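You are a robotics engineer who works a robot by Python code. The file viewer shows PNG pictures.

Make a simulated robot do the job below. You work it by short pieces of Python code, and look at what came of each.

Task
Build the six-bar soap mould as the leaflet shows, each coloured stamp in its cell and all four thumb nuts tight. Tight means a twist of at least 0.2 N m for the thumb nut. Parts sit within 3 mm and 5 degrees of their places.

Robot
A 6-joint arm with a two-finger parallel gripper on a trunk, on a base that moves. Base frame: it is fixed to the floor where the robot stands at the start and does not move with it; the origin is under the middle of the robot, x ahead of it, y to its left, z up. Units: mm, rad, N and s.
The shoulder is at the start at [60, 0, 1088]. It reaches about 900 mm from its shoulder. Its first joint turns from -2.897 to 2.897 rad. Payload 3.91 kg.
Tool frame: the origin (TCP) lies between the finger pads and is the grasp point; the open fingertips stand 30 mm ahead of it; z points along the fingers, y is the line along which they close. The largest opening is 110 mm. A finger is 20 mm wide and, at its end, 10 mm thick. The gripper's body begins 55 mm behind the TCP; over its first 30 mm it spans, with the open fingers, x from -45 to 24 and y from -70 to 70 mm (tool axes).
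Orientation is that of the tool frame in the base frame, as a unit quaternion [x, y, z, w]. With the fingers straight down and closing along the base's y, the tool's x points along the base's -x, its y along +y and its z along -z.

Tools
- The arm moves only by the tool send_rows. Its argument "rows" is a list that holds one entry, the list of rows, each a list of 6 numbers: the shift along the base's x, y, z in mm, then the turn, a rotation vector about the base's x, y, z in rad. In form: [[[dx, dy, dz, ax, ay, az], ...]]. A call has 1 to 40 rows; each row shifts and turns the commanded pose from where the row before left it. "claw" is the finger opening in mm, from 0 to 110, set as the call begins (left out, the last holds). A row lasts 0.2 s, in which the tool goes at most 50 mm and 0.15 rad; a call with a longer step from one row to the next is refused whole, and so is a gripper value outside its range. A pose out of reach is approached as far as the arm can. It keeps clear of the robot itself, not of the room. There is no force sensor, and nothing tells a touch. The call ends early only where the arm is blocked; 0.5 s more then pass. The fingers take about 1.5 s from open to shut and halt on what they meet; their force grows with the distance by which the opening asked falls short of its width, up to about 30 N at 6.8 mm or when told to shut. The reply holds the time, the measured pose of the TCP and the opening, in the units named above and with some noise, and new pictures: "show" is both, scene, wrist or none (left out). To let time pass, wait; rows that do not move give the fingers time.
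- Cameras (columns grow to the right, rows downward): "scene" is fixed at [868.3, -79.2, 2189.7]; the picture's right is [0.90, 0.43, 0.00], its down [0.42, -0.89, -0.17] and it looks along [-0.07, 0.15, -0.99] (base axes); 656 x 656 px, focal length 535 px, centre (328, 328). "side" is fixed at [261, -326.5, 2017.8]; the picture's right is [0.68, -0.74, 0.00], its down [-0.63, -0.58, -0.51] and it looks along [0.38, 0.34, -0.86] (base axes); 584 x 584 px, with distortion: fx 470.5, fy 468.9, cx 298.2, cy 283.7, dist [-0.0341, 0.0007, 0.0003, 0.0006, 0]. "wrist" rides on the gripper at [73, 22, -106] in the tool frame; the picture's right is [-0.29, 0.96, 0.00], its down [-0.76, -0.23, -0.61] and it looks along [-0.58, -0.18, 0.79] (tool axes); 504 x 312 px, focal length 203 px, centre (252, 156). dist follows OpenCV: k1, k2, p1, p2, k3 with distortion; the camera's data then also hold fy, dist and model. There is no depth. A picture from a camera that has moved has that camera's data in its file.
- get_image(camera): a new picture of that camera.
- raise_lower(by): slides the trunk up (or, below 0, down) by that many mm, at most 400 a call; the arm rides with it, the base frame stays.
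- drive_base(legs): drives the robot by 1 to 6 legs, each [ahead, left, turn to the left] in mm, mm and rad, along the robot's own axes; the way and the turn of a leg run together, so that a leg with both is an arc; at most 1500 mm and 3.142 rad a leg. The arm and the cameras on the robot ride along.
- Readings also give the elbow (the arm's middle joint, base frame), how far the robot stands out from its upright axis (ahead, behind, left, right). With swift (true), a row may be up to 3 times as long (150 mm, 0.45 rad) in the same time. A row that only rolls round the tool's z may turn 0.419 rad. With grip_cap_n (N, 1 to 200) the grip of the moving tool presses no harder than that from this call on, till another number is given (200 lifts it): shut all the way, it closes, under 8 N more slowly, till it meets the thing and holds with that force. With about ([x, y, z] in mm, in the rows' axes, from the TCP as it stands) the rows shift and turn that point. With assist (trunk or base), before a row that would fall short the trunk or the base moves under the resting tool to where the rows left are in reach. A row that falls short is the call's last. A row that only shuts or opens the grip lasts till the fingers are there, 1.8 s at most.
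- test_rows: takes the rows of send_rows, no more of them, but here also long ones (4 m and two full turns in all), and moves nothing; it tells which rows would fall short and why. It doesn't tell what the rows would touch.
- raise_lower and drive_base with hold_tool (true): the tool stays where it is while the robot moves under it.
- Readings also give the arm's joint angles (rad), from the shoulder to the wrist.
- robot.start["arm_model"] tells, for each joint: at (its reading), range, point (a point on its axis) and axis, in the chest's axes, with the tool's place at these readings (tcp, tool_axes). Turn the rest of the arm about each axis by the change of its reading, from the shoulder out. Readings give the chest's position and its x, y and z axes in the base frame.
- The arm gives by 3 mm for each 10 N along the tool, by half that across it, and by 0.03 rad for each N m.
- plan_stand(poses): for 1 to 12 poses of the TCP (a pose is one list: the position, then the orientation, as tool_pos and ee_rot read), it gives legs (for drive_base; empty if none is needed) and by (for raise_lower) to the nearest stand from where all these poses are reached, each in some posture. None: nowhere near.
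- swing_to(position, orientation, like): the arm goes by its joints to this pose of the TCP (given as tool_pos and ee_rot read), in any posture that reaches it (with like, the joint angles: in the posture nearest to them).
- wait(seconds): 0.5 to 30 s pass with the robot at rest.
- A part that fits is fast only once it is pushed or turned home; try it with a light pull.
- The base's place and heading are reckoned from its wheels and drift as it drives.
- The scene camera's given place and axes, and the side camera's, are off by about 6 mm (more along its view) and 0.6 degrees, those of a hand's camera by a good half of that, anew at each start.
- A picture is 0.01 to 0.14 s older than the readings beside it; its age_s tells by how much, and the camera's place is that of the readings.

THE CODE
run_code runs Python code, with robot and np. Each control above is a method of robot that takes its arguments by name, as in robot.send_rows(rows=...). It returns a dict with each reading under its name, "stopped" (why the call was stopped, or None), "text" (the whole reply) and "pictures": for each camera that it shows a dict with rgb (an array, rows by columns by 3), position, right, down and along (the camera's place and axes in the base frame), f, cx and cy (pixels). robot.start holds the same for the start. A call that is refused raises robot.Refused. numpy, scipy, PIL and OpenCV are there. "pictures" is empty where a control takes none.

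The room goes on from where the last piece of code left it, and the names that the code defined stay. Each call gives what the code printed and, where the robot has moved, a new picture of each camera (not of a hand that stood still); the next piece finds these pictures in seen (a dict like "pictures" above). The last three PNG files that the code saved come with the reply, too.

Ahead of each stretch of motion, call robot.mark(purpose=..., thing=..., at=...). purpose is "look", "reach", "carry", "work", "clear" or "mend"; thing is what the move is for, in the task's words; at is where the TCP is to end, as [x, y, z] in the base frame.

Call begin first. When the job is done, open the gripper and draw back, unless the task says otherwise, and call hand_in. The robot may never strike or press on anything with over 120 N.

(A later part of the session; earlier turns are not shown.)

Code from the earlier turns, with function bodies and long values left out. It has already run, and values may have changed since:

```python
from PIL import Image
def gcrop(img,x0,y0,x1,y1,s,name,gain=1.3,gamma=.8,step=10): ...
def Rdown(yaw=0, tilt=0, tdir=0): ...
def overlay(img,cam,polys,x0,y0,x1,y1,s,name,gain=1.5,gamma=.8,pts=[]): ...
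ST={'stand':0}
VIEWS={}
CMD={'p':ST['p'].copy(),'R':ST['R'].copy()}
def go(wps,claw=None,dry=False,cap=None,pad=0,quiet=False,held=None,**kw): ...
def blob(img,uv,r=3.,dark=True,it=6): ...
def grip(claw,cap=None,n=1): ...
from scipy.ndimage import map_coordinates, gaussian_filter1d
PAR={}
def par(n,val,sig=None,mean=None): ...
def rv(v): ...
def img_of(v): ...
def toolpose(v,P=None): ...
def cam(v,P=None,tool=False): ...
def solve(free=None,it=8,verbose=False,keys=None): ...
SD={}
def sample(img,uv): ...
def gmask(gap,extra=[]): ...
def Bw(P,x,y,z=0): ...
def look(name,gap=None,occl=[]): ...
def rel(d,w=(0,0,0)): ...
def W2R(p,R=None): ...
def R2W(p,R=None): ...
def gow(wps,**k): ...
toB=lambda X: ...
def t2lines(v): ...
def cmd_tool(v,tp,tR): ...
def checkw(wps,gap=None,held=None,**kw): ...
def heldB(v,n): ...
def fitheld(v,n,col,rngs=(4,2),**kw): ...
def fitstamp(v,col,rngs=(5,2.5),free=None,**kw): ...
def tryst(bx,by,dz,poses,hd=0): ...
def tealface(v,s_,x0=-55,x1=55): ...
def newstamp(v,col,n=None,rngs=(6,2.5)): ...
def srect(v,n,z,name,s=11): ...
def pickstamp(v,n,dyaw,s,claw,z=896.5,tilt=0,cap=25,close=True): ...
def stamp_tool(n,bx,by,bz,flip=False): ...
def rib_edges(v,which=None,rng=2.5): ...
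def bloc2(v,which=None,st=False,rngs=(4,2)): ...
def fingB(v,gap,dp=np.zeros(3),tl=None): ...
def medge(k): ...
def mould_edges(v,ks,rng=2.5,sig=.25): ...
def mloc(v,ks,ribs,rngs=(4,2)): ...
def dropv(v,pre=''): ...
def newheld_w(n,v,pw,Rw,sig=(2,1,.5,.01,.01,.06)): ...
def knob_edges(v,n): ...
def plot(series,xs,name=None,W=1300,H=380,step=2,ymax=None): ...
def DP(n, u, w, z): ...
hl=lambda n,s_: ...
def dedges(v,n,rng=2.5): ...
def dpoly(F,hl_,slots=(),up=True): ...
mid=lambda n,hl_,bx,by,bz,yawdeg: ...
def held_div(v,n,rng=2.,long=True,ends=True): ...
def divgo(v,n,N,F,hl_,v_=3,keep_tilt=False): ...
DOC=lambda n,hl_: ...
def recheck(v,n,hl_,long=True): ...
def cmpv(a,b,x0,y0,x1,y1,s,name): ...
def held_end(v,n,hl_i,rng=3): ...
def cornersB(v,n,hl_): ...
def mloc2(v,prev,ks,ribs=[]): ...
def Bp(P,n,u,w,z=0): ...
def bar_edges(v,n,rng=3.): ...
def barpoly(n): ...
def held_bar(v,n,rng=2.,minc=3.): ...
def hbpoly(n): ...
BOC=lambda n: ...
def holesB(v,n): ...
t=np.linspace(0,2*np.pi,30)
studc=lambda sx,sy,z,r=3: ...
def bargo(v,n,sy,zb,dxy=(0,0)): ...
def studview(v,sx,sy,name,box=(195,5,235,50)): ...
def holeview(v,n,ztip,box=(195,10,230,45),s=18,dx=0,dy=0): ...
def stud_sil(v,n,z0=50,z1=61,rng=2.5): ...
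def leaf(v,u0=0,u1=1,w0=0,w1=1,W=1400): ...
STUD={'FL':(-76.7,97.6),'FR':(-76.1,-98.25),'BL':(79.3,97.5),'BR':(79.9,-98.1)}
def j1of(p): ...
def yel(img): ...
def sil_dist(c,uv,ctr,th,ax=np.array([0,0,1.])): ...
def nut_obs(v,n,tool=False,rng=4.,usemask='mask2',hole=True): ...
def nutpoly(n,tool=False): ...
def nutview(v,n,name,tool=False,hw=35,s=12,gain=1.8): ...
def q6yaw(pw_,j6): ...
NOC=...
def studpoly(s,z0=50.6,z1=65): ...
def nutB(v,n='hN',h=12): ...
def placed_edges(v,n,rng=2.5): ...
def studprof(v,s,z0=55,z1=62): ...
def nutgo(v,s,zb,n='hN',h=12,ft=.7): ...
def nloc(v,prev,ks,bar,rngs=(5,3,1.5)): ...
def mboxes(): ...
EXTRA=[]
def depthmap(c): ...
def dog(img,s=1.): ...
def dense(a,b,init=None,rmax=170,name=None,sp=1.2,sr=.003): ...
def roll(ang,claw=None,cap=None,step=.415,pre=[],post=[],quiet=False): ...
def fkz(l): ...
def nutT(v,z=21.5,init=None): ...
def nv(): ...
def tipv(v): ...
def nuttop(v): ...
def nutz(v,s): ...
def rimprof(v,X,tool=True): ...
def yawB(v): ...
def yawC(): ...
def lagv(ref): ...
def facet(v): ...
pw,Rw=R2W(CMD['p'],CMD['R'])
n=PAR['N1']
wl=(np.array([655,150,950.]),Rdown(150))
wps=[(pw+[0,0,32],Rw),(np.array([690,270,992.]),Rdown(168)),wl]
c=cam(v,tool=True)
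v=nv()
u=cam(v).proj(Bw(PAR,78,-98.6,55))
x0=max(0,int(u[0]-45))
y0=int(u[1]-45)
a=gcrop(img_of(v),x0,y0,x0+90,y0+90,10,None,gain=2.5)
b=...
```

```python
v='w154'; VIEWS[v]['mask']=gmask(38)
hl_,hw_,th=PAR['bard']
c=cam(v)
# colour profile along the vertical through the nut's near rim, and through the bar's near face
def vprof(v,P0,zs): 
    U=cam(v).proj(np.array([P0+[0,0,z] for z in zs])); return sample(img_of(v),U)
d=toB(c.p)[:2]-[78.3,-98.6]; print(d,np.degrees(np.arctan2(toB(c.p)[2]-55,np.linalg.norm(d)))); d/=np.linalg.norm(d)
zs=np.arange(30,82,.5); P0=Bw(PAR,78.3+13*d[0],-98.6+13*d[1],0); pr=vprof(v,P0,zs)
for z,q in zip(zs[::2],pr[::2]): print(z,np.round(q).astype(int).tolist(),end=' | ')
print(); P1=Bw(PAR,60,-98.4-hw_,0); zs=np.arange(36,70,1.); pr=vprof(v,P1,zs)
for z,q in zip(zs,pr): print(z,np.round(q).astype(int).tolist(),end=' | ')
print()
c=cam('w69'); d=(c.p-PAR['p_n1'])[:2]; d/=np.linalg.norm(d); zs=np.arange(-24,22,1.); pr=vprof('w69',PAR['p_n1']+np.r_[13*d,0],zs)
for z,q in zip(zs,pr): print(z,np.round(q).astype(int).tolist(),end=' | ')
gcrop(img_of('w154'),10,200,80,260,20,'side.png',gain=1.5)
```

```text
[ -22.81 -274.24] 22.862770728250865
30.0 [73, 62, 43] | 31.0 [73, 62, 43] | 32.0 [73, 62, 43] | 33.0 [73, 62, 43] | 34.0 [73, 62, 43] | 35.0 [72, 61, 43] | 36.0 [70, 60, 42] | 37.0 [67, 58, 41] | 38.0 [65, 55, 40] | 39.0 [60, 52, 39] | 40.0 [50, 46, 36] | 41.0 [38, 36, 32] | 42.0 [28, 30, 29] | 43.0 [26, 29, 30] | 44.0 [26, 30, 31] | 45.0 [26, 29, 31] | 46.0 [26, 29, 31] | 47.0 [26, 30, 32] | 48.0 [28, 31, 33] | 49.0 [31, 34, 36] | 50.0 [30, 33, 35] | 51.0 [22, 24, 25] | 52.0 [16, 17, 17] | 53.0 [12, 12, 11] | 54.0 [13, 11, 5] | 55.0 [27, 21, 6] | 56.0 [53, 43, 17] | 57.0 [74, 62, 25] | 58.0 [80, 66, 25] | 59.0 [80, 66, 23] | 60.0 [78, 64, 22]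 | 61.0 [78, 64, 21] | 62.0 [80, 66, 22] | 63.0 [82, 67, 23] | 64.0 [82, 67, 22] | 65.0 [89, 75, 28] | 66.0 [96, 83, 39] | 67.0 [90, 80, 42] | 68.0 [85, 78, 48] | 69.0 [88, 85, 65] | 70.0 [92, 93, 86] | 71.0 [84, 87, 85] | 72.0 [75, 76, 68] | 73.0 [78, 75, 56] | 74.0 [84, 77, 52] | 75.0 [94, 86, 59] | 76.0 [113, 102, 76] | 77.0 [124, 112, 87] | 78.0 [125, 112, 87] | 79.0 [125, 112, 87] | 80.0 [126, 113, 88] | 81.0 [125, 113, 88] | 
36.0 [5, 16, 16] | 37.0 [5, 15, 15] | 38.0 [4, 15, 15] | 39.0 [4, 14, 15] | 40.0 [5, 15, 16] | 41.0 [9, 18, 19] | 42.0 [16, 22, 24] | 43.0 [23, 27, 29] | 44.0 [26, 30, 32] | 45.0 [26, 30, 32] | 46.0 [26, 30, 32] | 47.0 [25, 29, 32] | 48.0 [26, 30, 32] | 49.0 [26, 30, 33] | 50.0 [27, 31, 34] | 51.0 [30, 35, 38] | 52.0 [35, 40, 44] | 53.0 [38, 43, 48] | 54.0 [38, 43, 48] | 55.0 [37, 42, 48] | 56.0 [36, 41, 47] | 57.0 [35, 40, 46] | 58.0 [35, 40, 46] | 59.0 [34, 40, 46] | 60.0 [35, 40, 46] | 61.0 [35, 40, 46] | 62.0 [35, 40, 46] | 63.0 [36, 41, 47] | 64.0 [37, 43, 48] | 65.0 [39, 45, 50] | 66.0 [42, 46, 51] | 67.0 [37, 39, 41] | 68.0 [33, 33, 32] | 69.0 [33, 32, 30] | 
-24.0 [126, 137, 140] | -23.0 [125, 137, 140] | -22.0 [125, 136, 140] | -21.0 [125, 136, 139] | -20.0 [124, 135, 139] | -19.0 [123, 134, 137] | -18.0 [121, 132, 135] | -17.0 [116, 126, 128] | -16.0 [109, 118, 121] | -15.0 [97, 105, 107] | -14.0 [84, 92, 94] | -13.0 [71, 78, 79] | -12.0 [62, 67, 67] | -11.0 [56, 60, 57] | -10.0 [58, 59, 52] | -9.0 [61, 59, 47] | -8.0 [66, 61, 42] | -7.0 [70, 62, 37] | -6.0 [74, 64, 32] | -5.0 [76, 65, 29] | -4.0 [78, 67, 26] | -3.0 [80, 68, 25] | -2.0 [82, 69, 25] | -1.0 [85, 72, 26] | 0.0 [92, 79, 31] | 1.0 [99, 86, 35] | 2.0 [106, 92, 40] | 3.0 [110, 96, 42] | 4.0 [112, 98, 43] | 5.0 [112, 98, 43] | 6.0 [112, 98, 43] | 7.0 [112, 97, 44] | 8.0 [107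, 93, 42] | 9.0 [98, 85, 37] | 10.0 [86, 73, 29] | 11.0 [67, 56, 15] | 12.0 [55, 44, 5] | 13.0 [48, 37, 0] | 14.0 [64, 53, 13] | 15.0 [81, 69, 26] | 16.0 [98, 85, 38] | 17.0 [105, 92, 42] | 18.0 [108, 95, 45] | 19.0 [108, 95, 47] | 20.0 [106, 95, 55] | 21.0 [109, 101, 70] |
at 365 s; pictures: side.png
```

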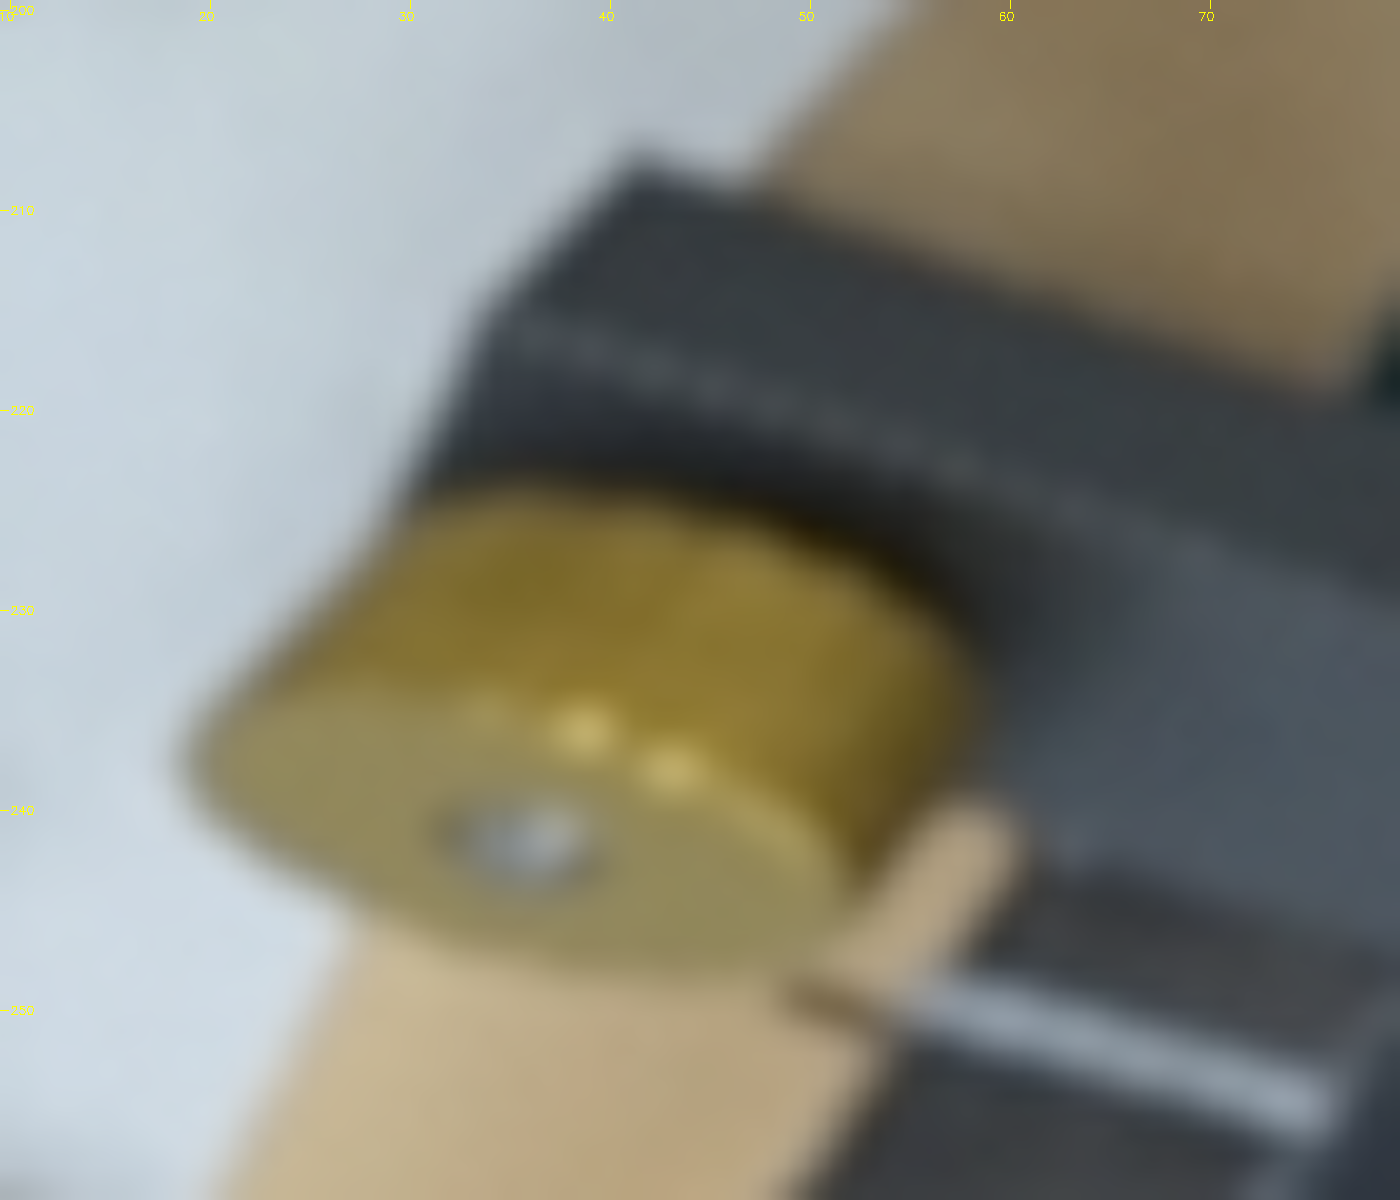

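```python
par('nutd',[12.9,10.],[.05,.2])
n=PAR['N1']; yn=q6yaw(n,-2.8); print(yn); Rn=Rdown(yn)
wps=[(np.array([n[0],n[1]+12,945.]),Rn),(np.array([n[0],n[1],920.]),Rn)]
m,qs=checkw(wps,gap=38,blend=20,v=40,w=.14)
r=gow(wps,blend=20,v=40,w=.14,vend=6)
v=nv(); look(v); print(v); dropv('w133','nut'); dropv('w134','nut')
par('N1',[n[0],n[1],874.2],[5,5,.6])
for r_ in(5,2.5): print(nut_obs(v,'N1',rng=r_)); solve(free=['N1'])
pt,Rt=toolpose(v); print(PAR['N1'],SD['N1'],pt,ST['p'],Rt.T@(PAR['N1']-pt)); nutview(v,'N1','n.png')
```

```text
117.51187942627223
n 9 ikerr 0.0 arm-leaf 126 grip-leaf 76 back 410 left 598 zmin 889.3 
 q min [ 0.2   0.55  0.    1.93  0.    0.41 -2.8 ] 
 q max [ 0.74  0.74  0.    2.18  0.    0.51 -2.74] end [ 0.74  0.74  0.    1.93  0.    0.47 -2.8 ]
t 368.4 pos [641.9, -43.1, 919.4] yaw 116.56 z-axis [-0.0126, 0.0101, -0.9999] gap 38.2 stopped None q [0.745, 0.74, 0.0, 1.92, -0.005, 0.494, -2.789] base [326.8, 199.6, -0.014] chest z 1147.7
  err [ 0.61  0.07 -0.6 ] [0.0101, 0.0126, -0.0025]
w155
72
72
[644.48 -46.   872.22] [0.07 0.2  0.38] [645.67 -45.65 920.01] [641.9 -43.1 919.4] [ 0.31  0.93 47.79]
at 368 s; pictures: scene, wrist, side, n.png
```

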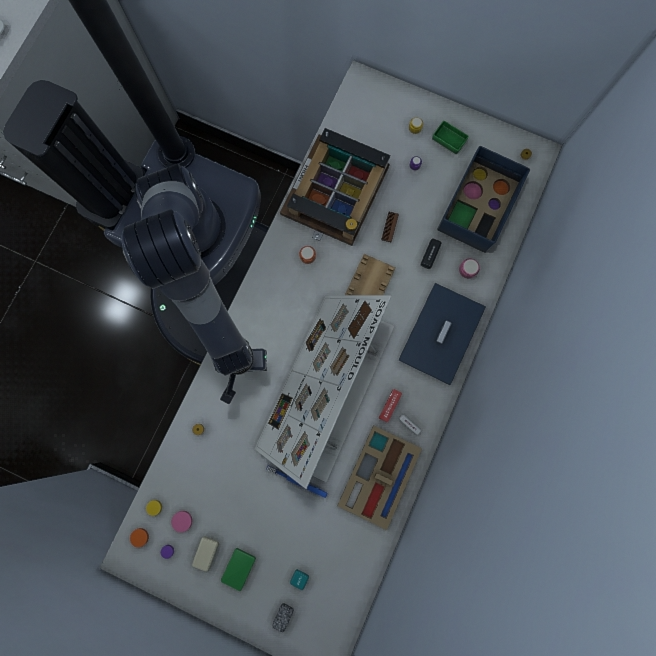

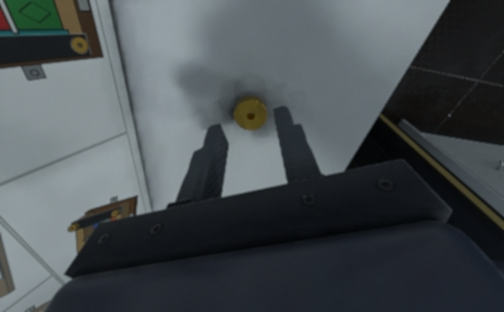

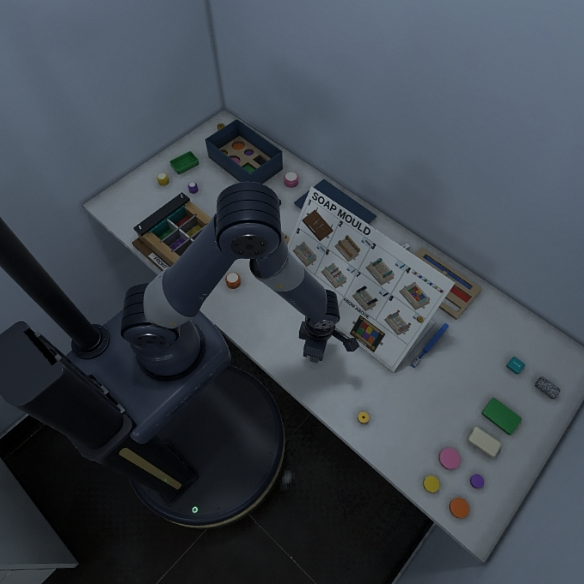

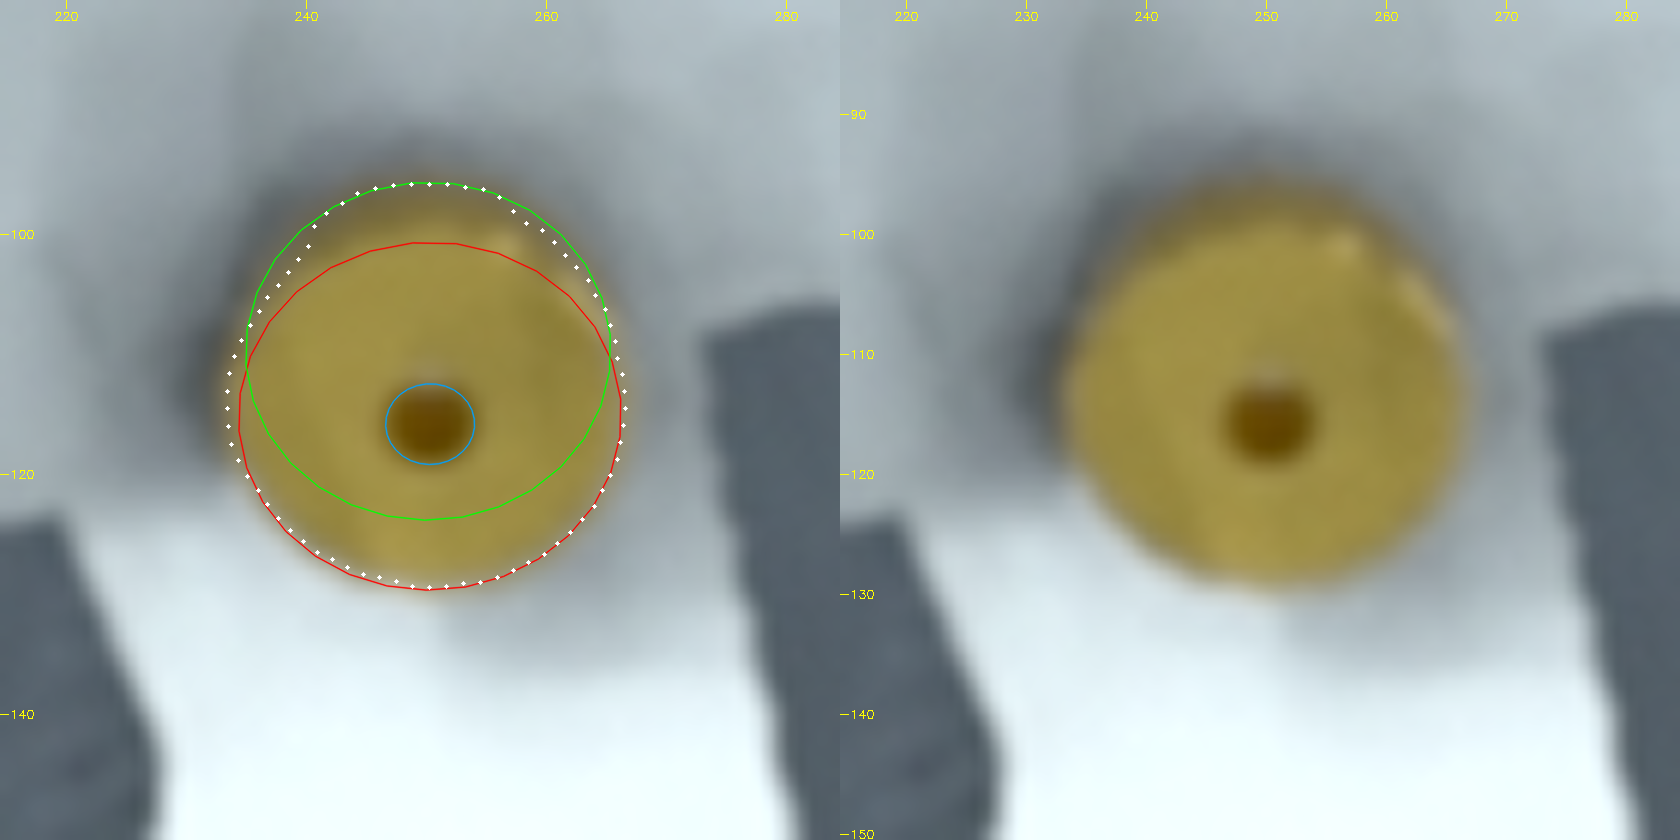

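```python
def nutray(v,z,uv=None):
    c=cam(v); u=blob(img_of(v),uv,5.) ; d=c.ray(u[None])[0]; return c.p+d*(z-c.p[2])/d[2]
def nutdown(v,N,ft=.7):
    pt,Rt=toolpose(v); w=np.cross(Rt[:,2],[0,0,-1.])*ft; Rn=rv(w)@Rt; p,R=cmd_tool(v,N-Rn[:,2]*21.3,Rn); print(N,'move',p-CMD['p'],np.round(w,4).tolist()); return p,R
N=nutray(v,873.3,cam(v).proj(PAR['N1'])); p,R=nutdown(v,N)
r=go([(p,R)],claw=35,v=14,vend=4)
v=nv(); look(v); print(v,nutT(v,21.3),tipv(v)); nutview(v,'tmpN','n.png',tool=True)
```

```text
[644.49 -46.55 873.3 ] move [ -1.13  -0.93 -25.41] [-0.0052, -0.0074, -0.0]
t 369.4 pos [640.5, -41.9, 894.7] yaw 116.66 z-axis [-0.0072, -0.0003, -1.0] gap 35.4 stopped None q [0.745, 0.812, 0.0, 1.925, -0.014, 0.41, -2.78] base [326.8, 199.7, -0.014] chest z 1147.7
  err [0.33 2.19 0.11] [0.005, 0.0145, -0.0009]
w156 (array([248.75, 131.22]), array([ 2.52, -0.02, 21.3 ])) [ 1.83 -0.18 22.69]
at 369 s; pictures: scene, wrist, side, n.png
```

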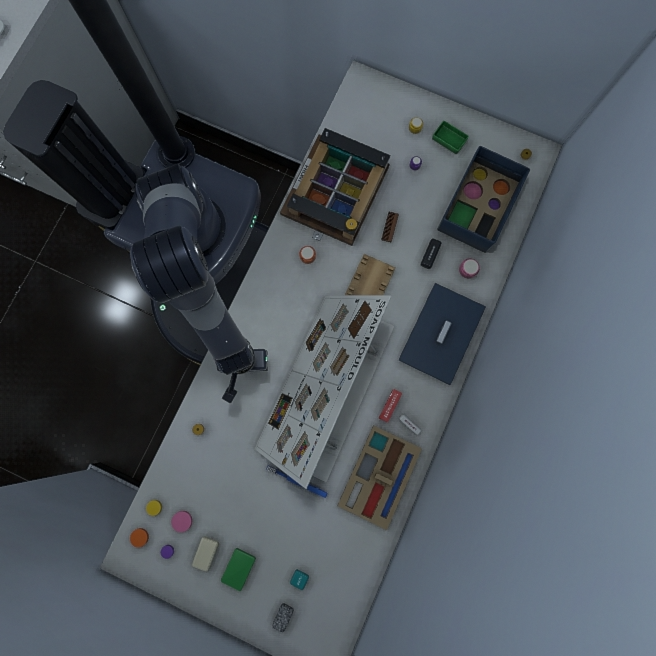

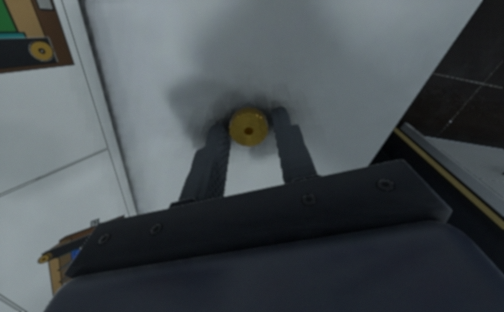

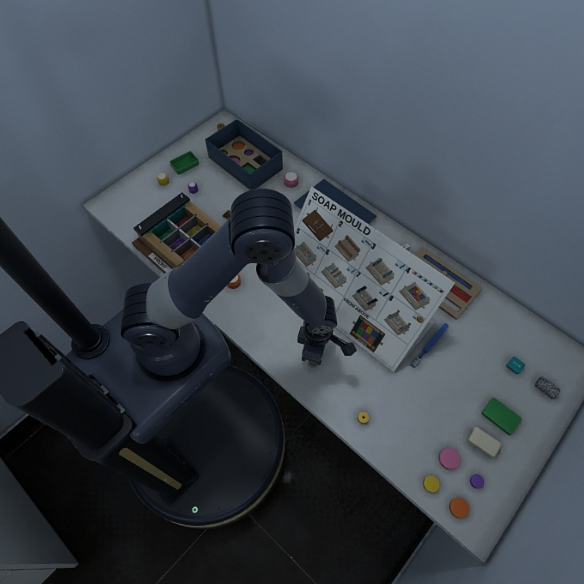

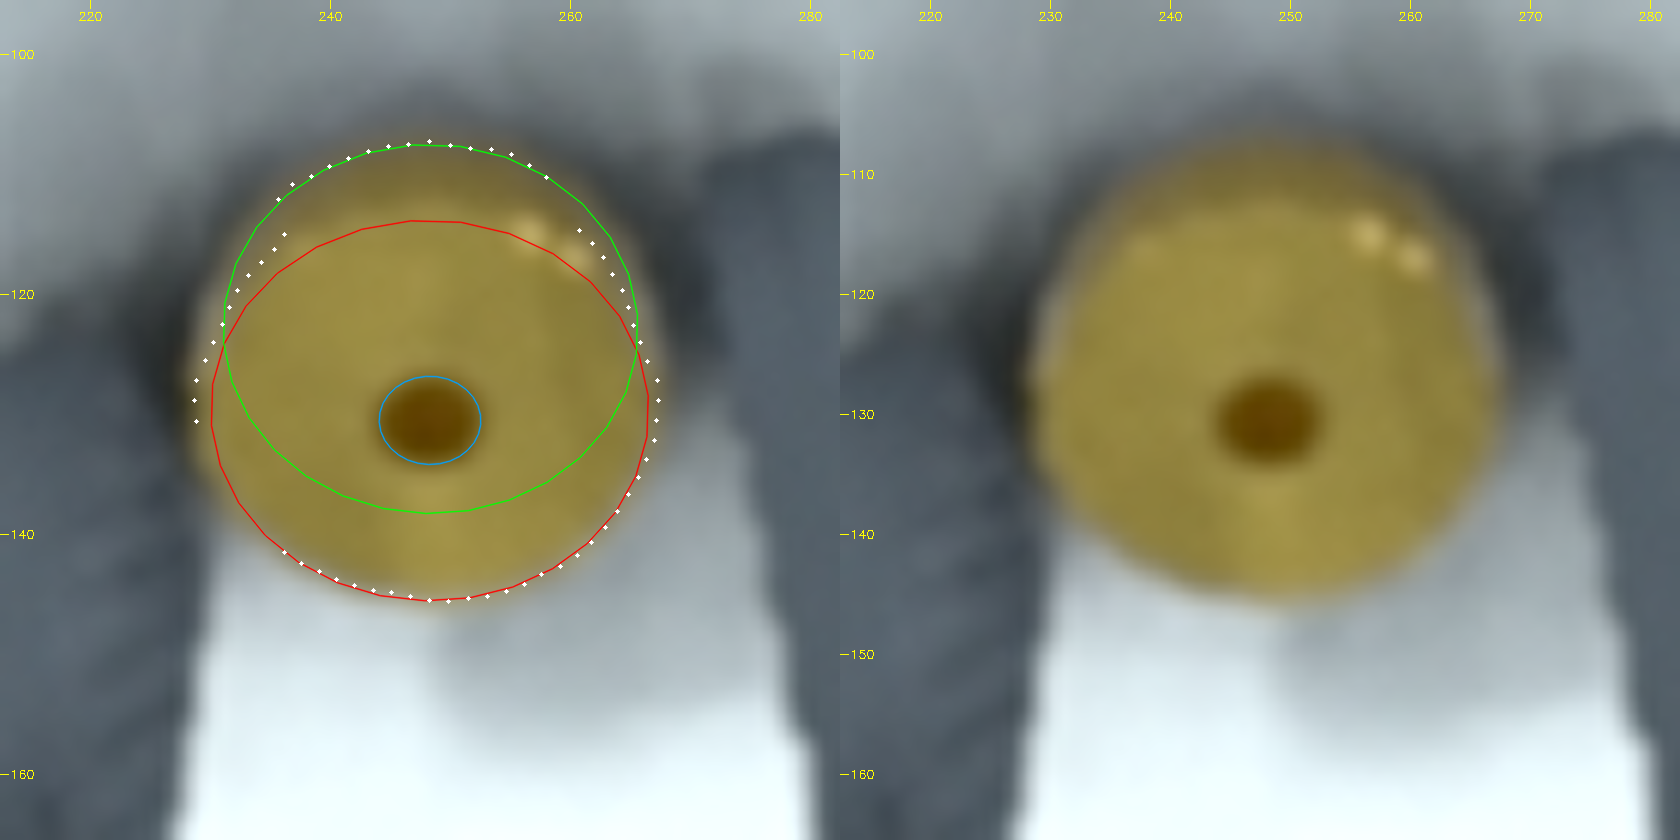

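```python
r=go([rel(CMD['R'][:,0]*1.9)],v=5)
v=nv(); look(v); u,X=nutT(v,21.3); print(v,u,X)
if abs(X[0])<1.1:
    grip(0,cap=200); v=nv(); look(v); u,X=nutT(v,21.3); print(v,u,X); nutview(v,'tmpN','n.png',tool=True)
```

```text
t 369.8 pos [641.0, -45.0, 896.3] yaw 116.66 z-axis [-0.0072, -0.0003, -1.0] gap 35.4 stopped None q [0.747, 0.812, 0.0, 1.918, -0.014, 0.417, -2.782] base [326.8, 199.7, -0.014] chest z 1147.7
  err [-0.02  0.79  1.7 ] [0.005, 0.0145, -0.0009]
w157 [249.88 133.77] [ 0.31  0.13 21.3 ]
t 370.4 pos [641.1, -45.5, 895.9] yaw 116.66 z-axis [-0.0007, 0.0028, -1.0] gap 24.8 stopped None q [0.752, 0.813, 0.0, 1.918, 0.005, 0.414, -2.805] base [326.8, 199.6, -0.014] chest z 1147.7
w158 [250.07 134.77] [-0.52  0.02 21.3 ]
at 370 s; pictures: scene, wrist, side, n.png
```

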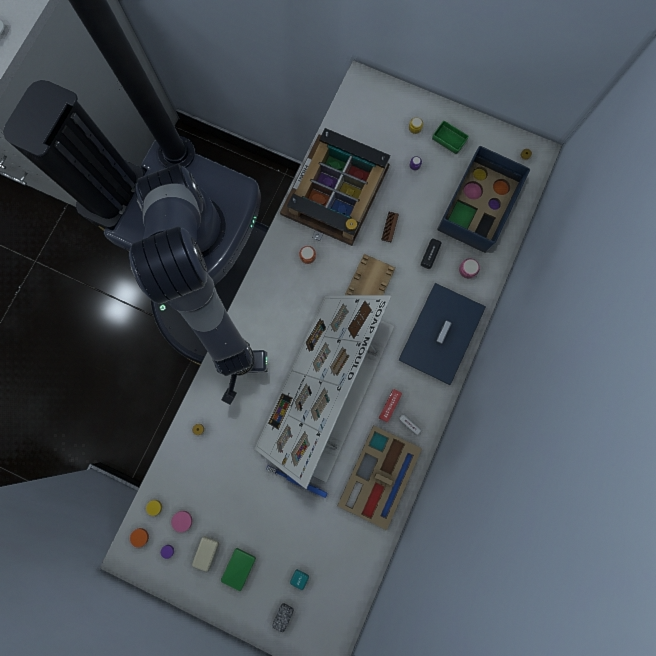

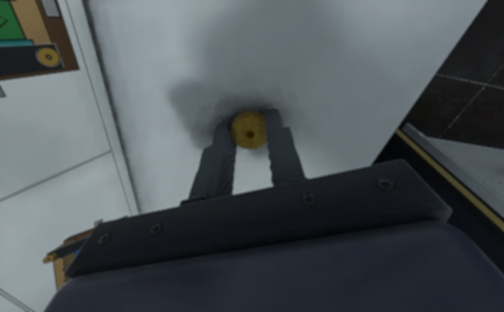

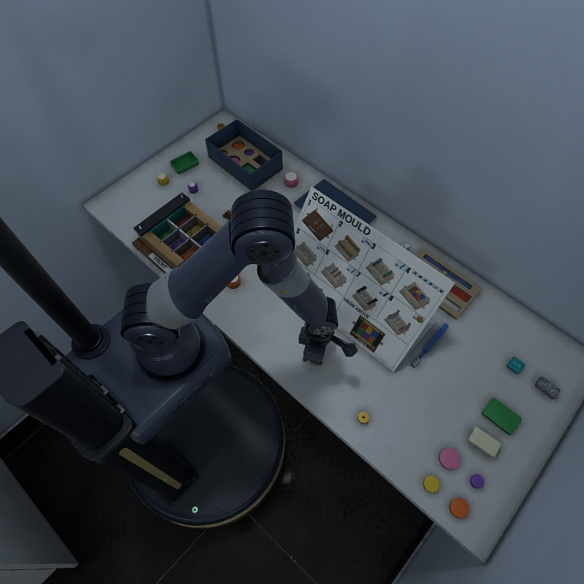

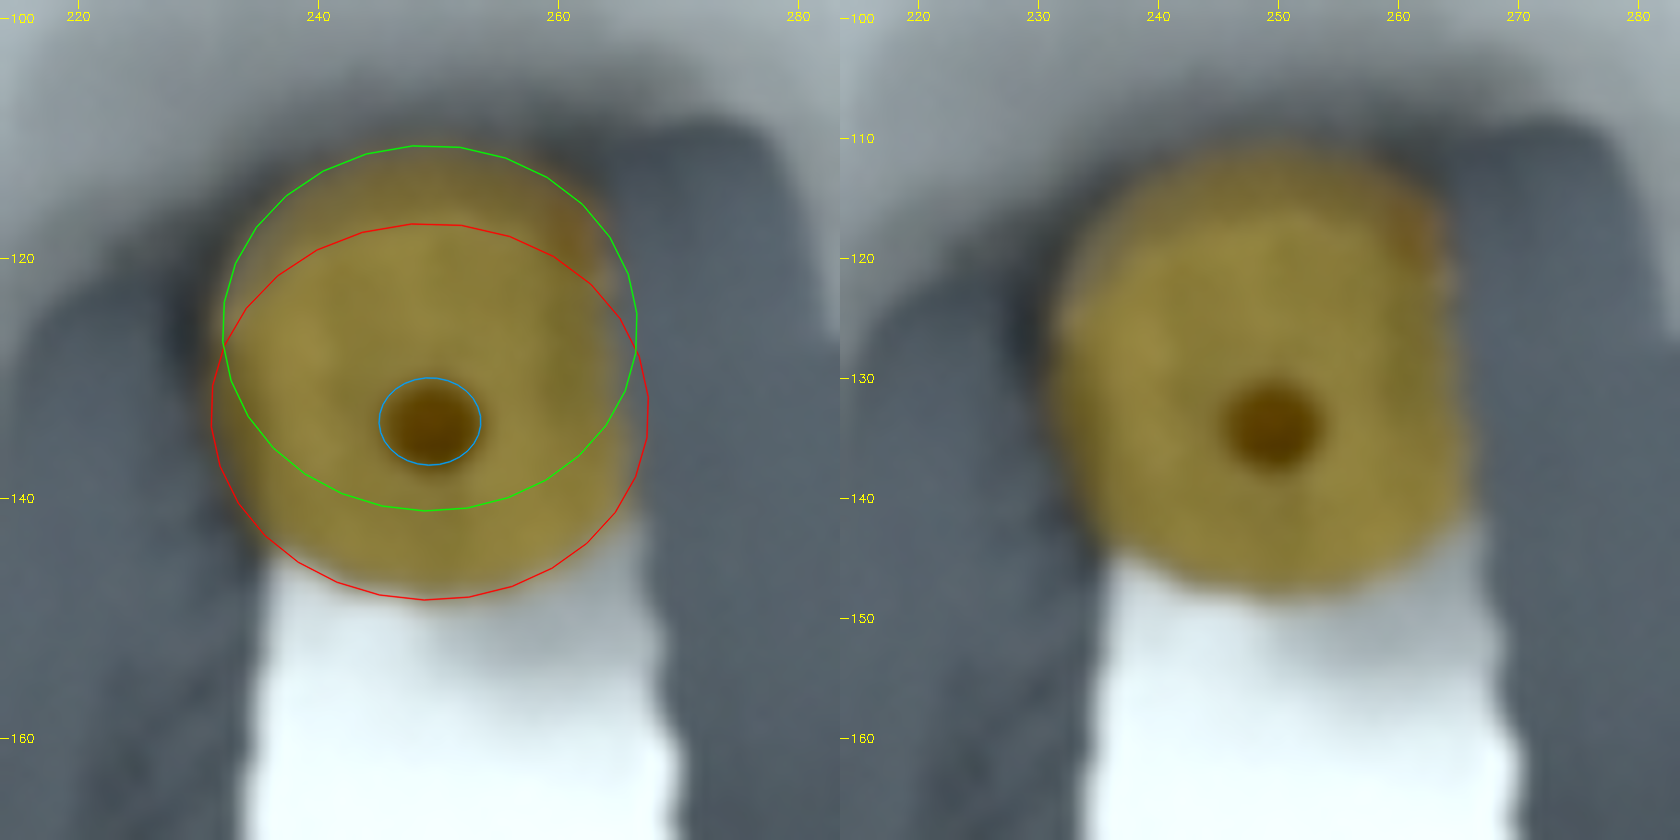

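```python
par('hN',X)
def tostud(name,via):
    s=Bw(PAR,*STUD[name],65); ys=q6yaw(s,-2.88); pw,Rw=R2W(CMD['p'],CMD['R']); Rs_=Rdown(ys); tp=s-Rs_@(PAR['hN']*[1,1,0]+[0,0,67.5])
    wps=[(pw+[0,0,60],Rw)]+[(np.array(x,float),Rdown(q6yaw(np.array(x,float),-2.8))) for x in via]+[(tp,Rs_)]
    m,qs=checkw(wps,blend=35,v=46,w=.145); return wps,m,qs,tp
wps,m,qs,tp=tostud('FL',[(665,60,1005),(660,250,1015),(600,500,1018)])
robot.mark(purpose='carry',thing='second thumb nut',at=list(W2R(tp-[0,0,40])))
if m[:,2].min()>25 and m[:,1].min()>25 and qs[:,6].min()>-2.95:
    r=gow(wps,blend=35,v=46,w=.145,vend=5)
    v=nv(); look(v,occl=[NOC]); print(v); gcrop(img_of(v),0,0,504,230,3.2,'g.png',gain=1.8,step=20)
```

```text
n 20 ikerr 0.0 arm-leaf 121 grip-leaf 79 back 389 left 208 zmin 877.6 
 q min [-1.11  0.33  0.    1.68 -0.    0.43 -2.87] 
 q max [ 0.75  0.77  0.    2.15  0.    0.85 -2.73] end [-1.11  0.62  0.    1.68 -0.    0.85 -2.87]
t 375.3 pos [579.5, 570.5, 1011.8] yaw -132.61 z-axis [-0.0015, -0.0116, -0.9999] gap 24.8 stopped None q [-1.11, 0.62, 0.0, 1.674, -0.005, 0.857, -2.869] base [326.8, 199.7, -0.014] chest z 1148.3
  err [1.32 1.33 0.21] [-0.0116, 0.0014, -0.0045]
w159
at 375 s; pictures: scene, wrist, side, g.png
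```

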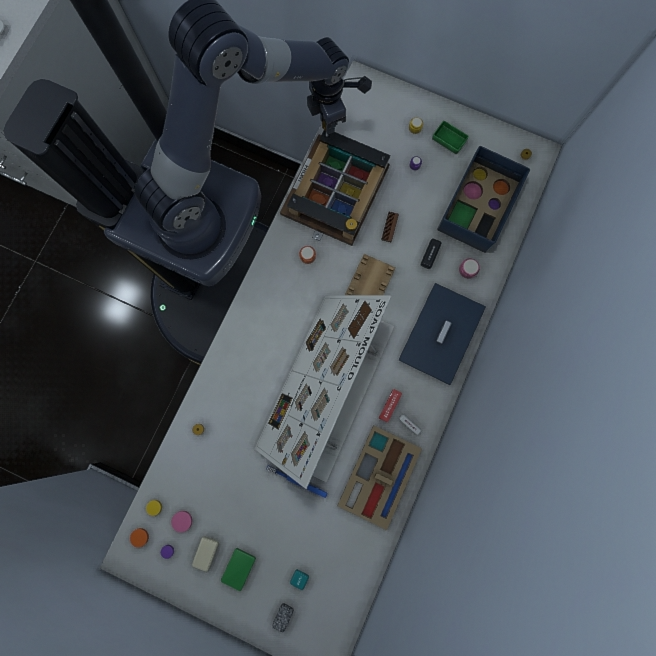

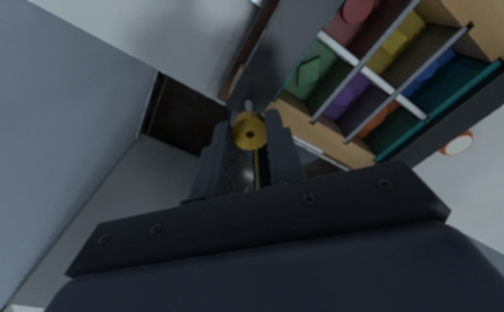

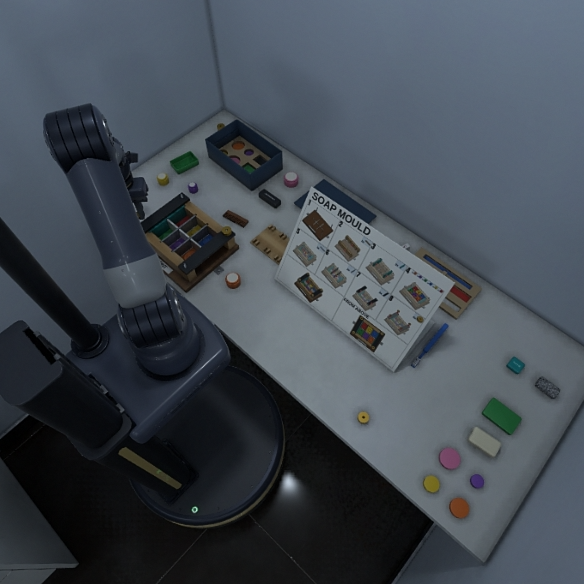

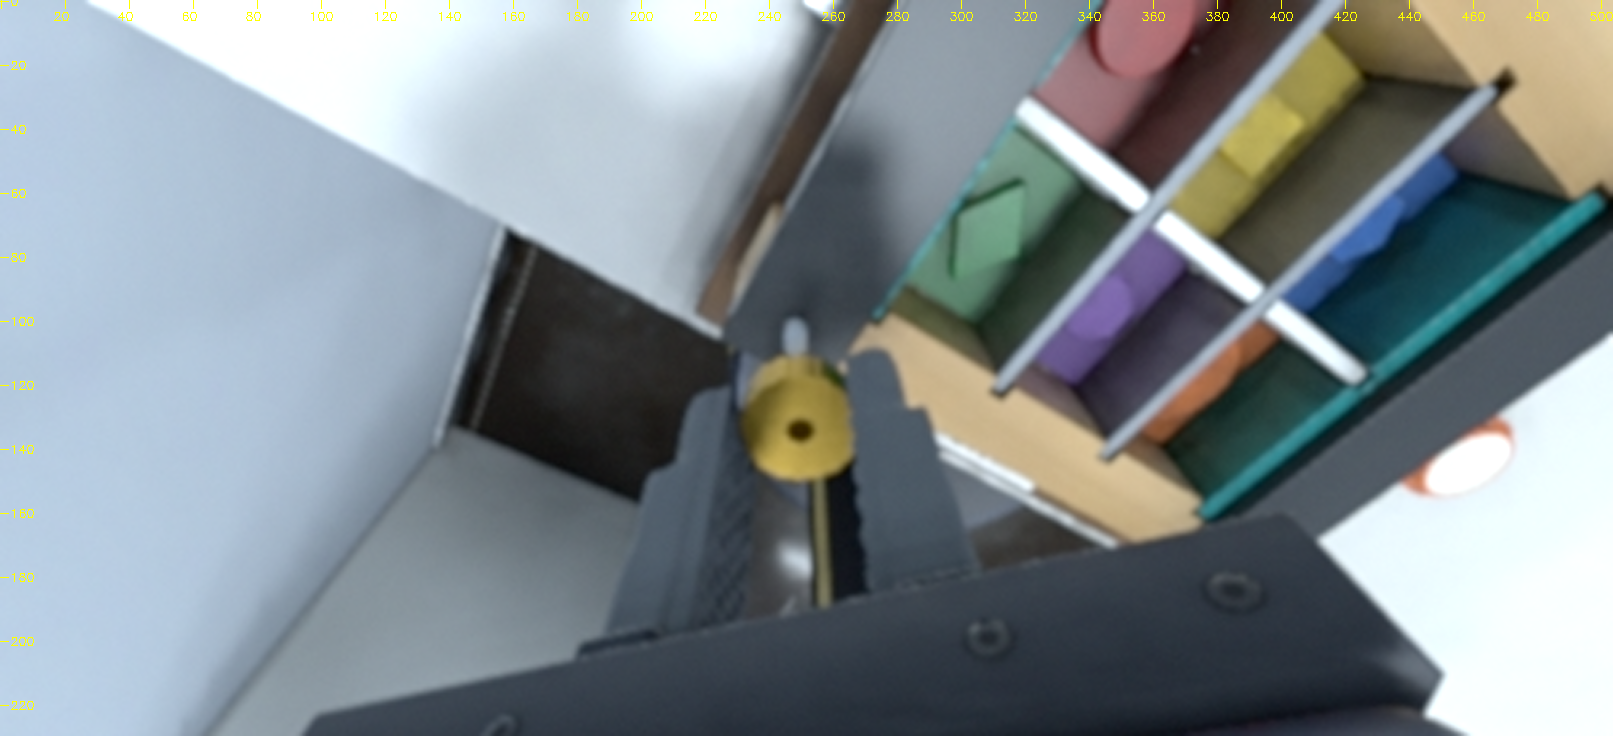

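```python
EXTRA.append((65,91,-111.5,-85.5,55,65))
mloc(v,['Fi','Bi','Ri','Li'],[],(5,3,1.5)); print(SD['dv_'+v]); nutB(v,h=14)
s=studprof(v,STUD['FL'],54,61)
par('barL',np.r_[Bw(PAR,.4,97.7,50.6),PAR['board'][3]],[1.5,1.5,.2,.003])
for r_ in(2.5,1.5): print(placed_edges(v,'barL',r_)); solve(free=['barL'])
print(toB(PAR['barL'][:3]),PAR['barL'][3]-PAR['board'][3],toB(Bp(PAR,'barL',-78,0)))
a=overlay(img_of(v),cam(v),studpoly(s)+barpoly('barL')[:1],215,70,285,130,14,None,gain=2.2); b=gcrop(img_of(v),235,90,265,120,28,None,gain=2.2)
Image.fromarray(np.hstack([a,b])).save('o.png'); print(blob(img_of(v),(250,134.7),5.5))
```

```text
{'Fi': 34, 'Bi': 24, 'Ri': 50, 'Li': 9} 0 [1.2471, 1.3264, -1.3499, 0.011, -0.0007, 0.0039]
[(('w159', 'mLi1'), np.float64(6.1), np.float64(-5.1)), (('w159', 'mLi0'), np.float64(2.3), np.float64(-1.0)), (('w159', 'mFi0'), np.float64(1.2), np.float64(1.1)), (('w159', 'mBi0'), np.float64(0.8), np.float64(-0.7))]
[0.22 0.18 0.27 0.   0.   0.  ]
nut bottom [-76.06  99.43  94.42] tool axis [-0.002, -0.0012, -1.0] axis point [-75.72  99.83  94.42]
edges -0.6000000000000227 5.899999999999954 centre [-78.1   99.85] e [-0.53  0.85]
{'L-10': 2, 'L-11': 15, 'L-12': 12}
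{'L-10': 2, 'L-11': 18, 'L-12': 12}
[ 0.4  98.41 50.6 ] 0.005109863670265346 [-77.6   98.01  50.6 ]
[250.23 134.54]
at 375 s; pictures: o.png
```

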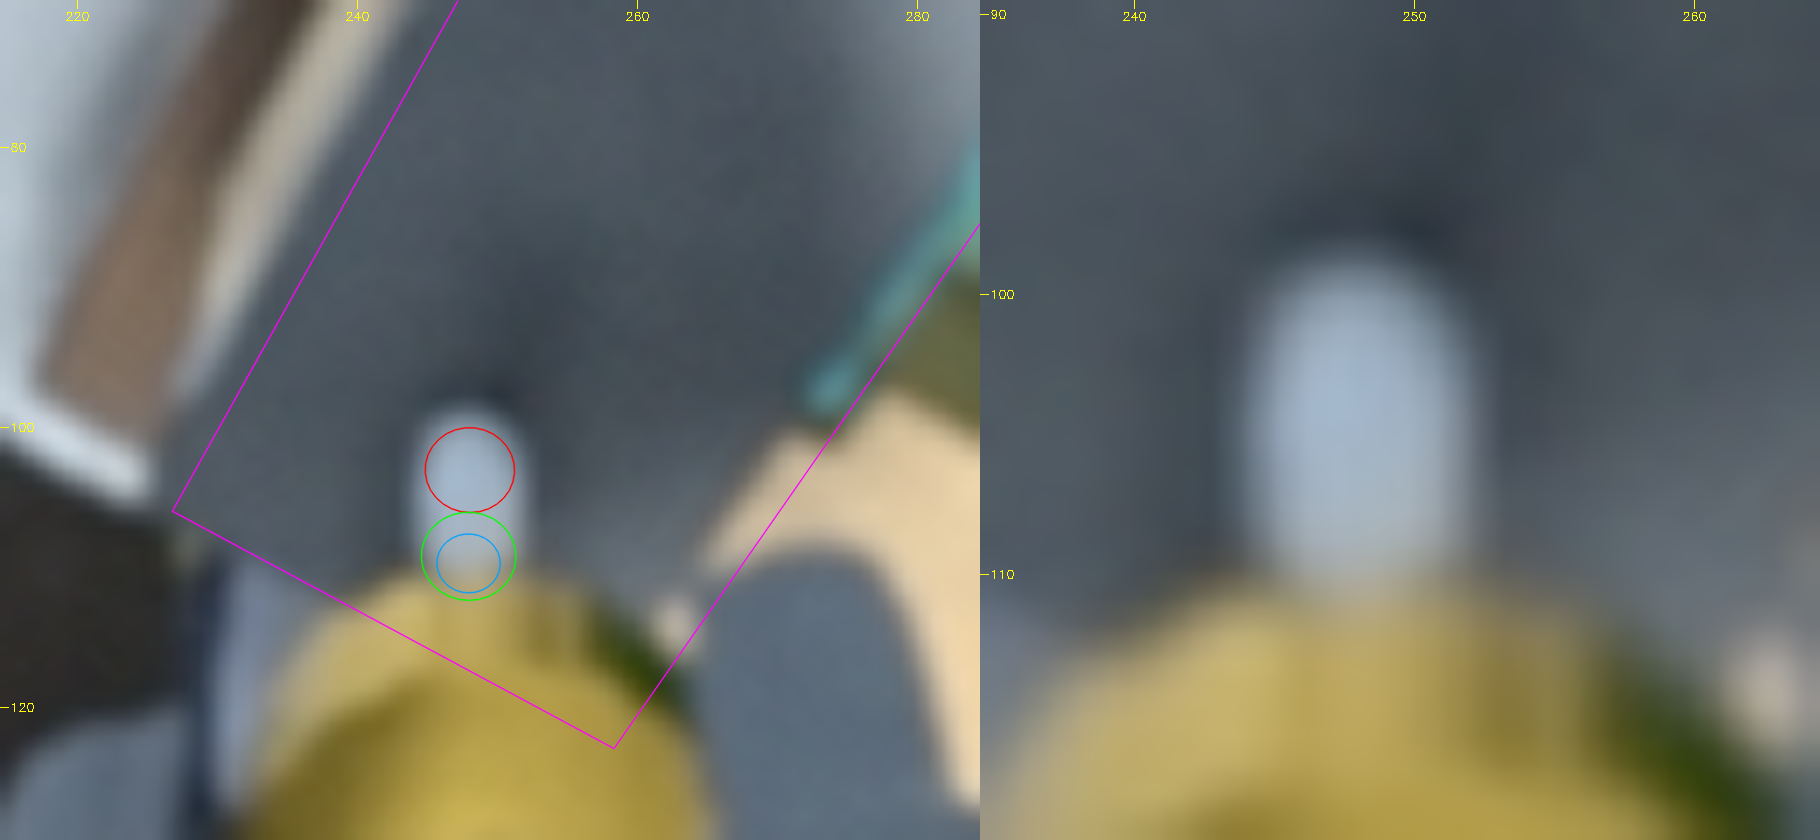

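```python
dropv(v,'m'); dropv(v,'p'); PAR['dv_'+v][:]=[0,-1,-1,0,0,.002]
mloc(v,['Fi','Bi','Ri'],[],(5,3,1.5)); print(SD['dv_'+v]); nutB(v,h=14)
s=studprof(v,STUD['FL'],54,61)
par('barL',np.r_[Bw(PAR,.4,97.7,50.6),PAR['board'][3]],[1.5,1.5,.2,.003])
a=overlay(img_of(v),cam(v),studpoly(s)+barpoly('barL')[:1]+[[Bw(PAR,-65,72.7,42),Bw(PAR,66,72.7,42)]],205,60,305,130,12,None,gain=2.2)
b=overlay(img_of(v),cam(v),[[Bw(PAR,-65,25.2,40),Bw(PAR,66,25.2,40)],[Bw(PAR,-65,-25.8,40),Bw(PAR,66,-25.8,40)],[Bw(PAR,.65,-75,40),Bw(PAR,.65,75,40)],[Bw(PAR,-88,-75,42.2),Bw(PAR,-88,75,42.2)]],264,0,504,168,5,None,gain=2)
Image.fromarray(np.vstack([a,b])).save('o.png')
```

```text
{'Fi': 30, 'Bi': 24, 'Ri': 49} 0 [1.2377, 3.1804, -1.4618, 0.0056, -0.0003, 0.0033]
[(('w159', 'mFi0'), np.float64(0.9), np.float64(0.6)), (('w159', 'mFi1'), np.float64(0.9), np.float64(0.3)), (('w159', 'mBi0'), np.float64(0.6), np.float64(-0.3)), (('w159', 'mFi2'), np.float64(0.3), np.float64(-0.3))]
[0.22 0.34 0.27 0.   0.   0.  ]
nut bottom [-76.09 101.09  94.31] tool axis [-0.0024, -0.0066, -1.0] axis point [-75.76 101.5   94.31]
edges -2.4868995751603507e-14 6.399999999999952 centre [-78.46 100.27] e [-0.55  0.84]
at 375 s; pictures: o.png
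```

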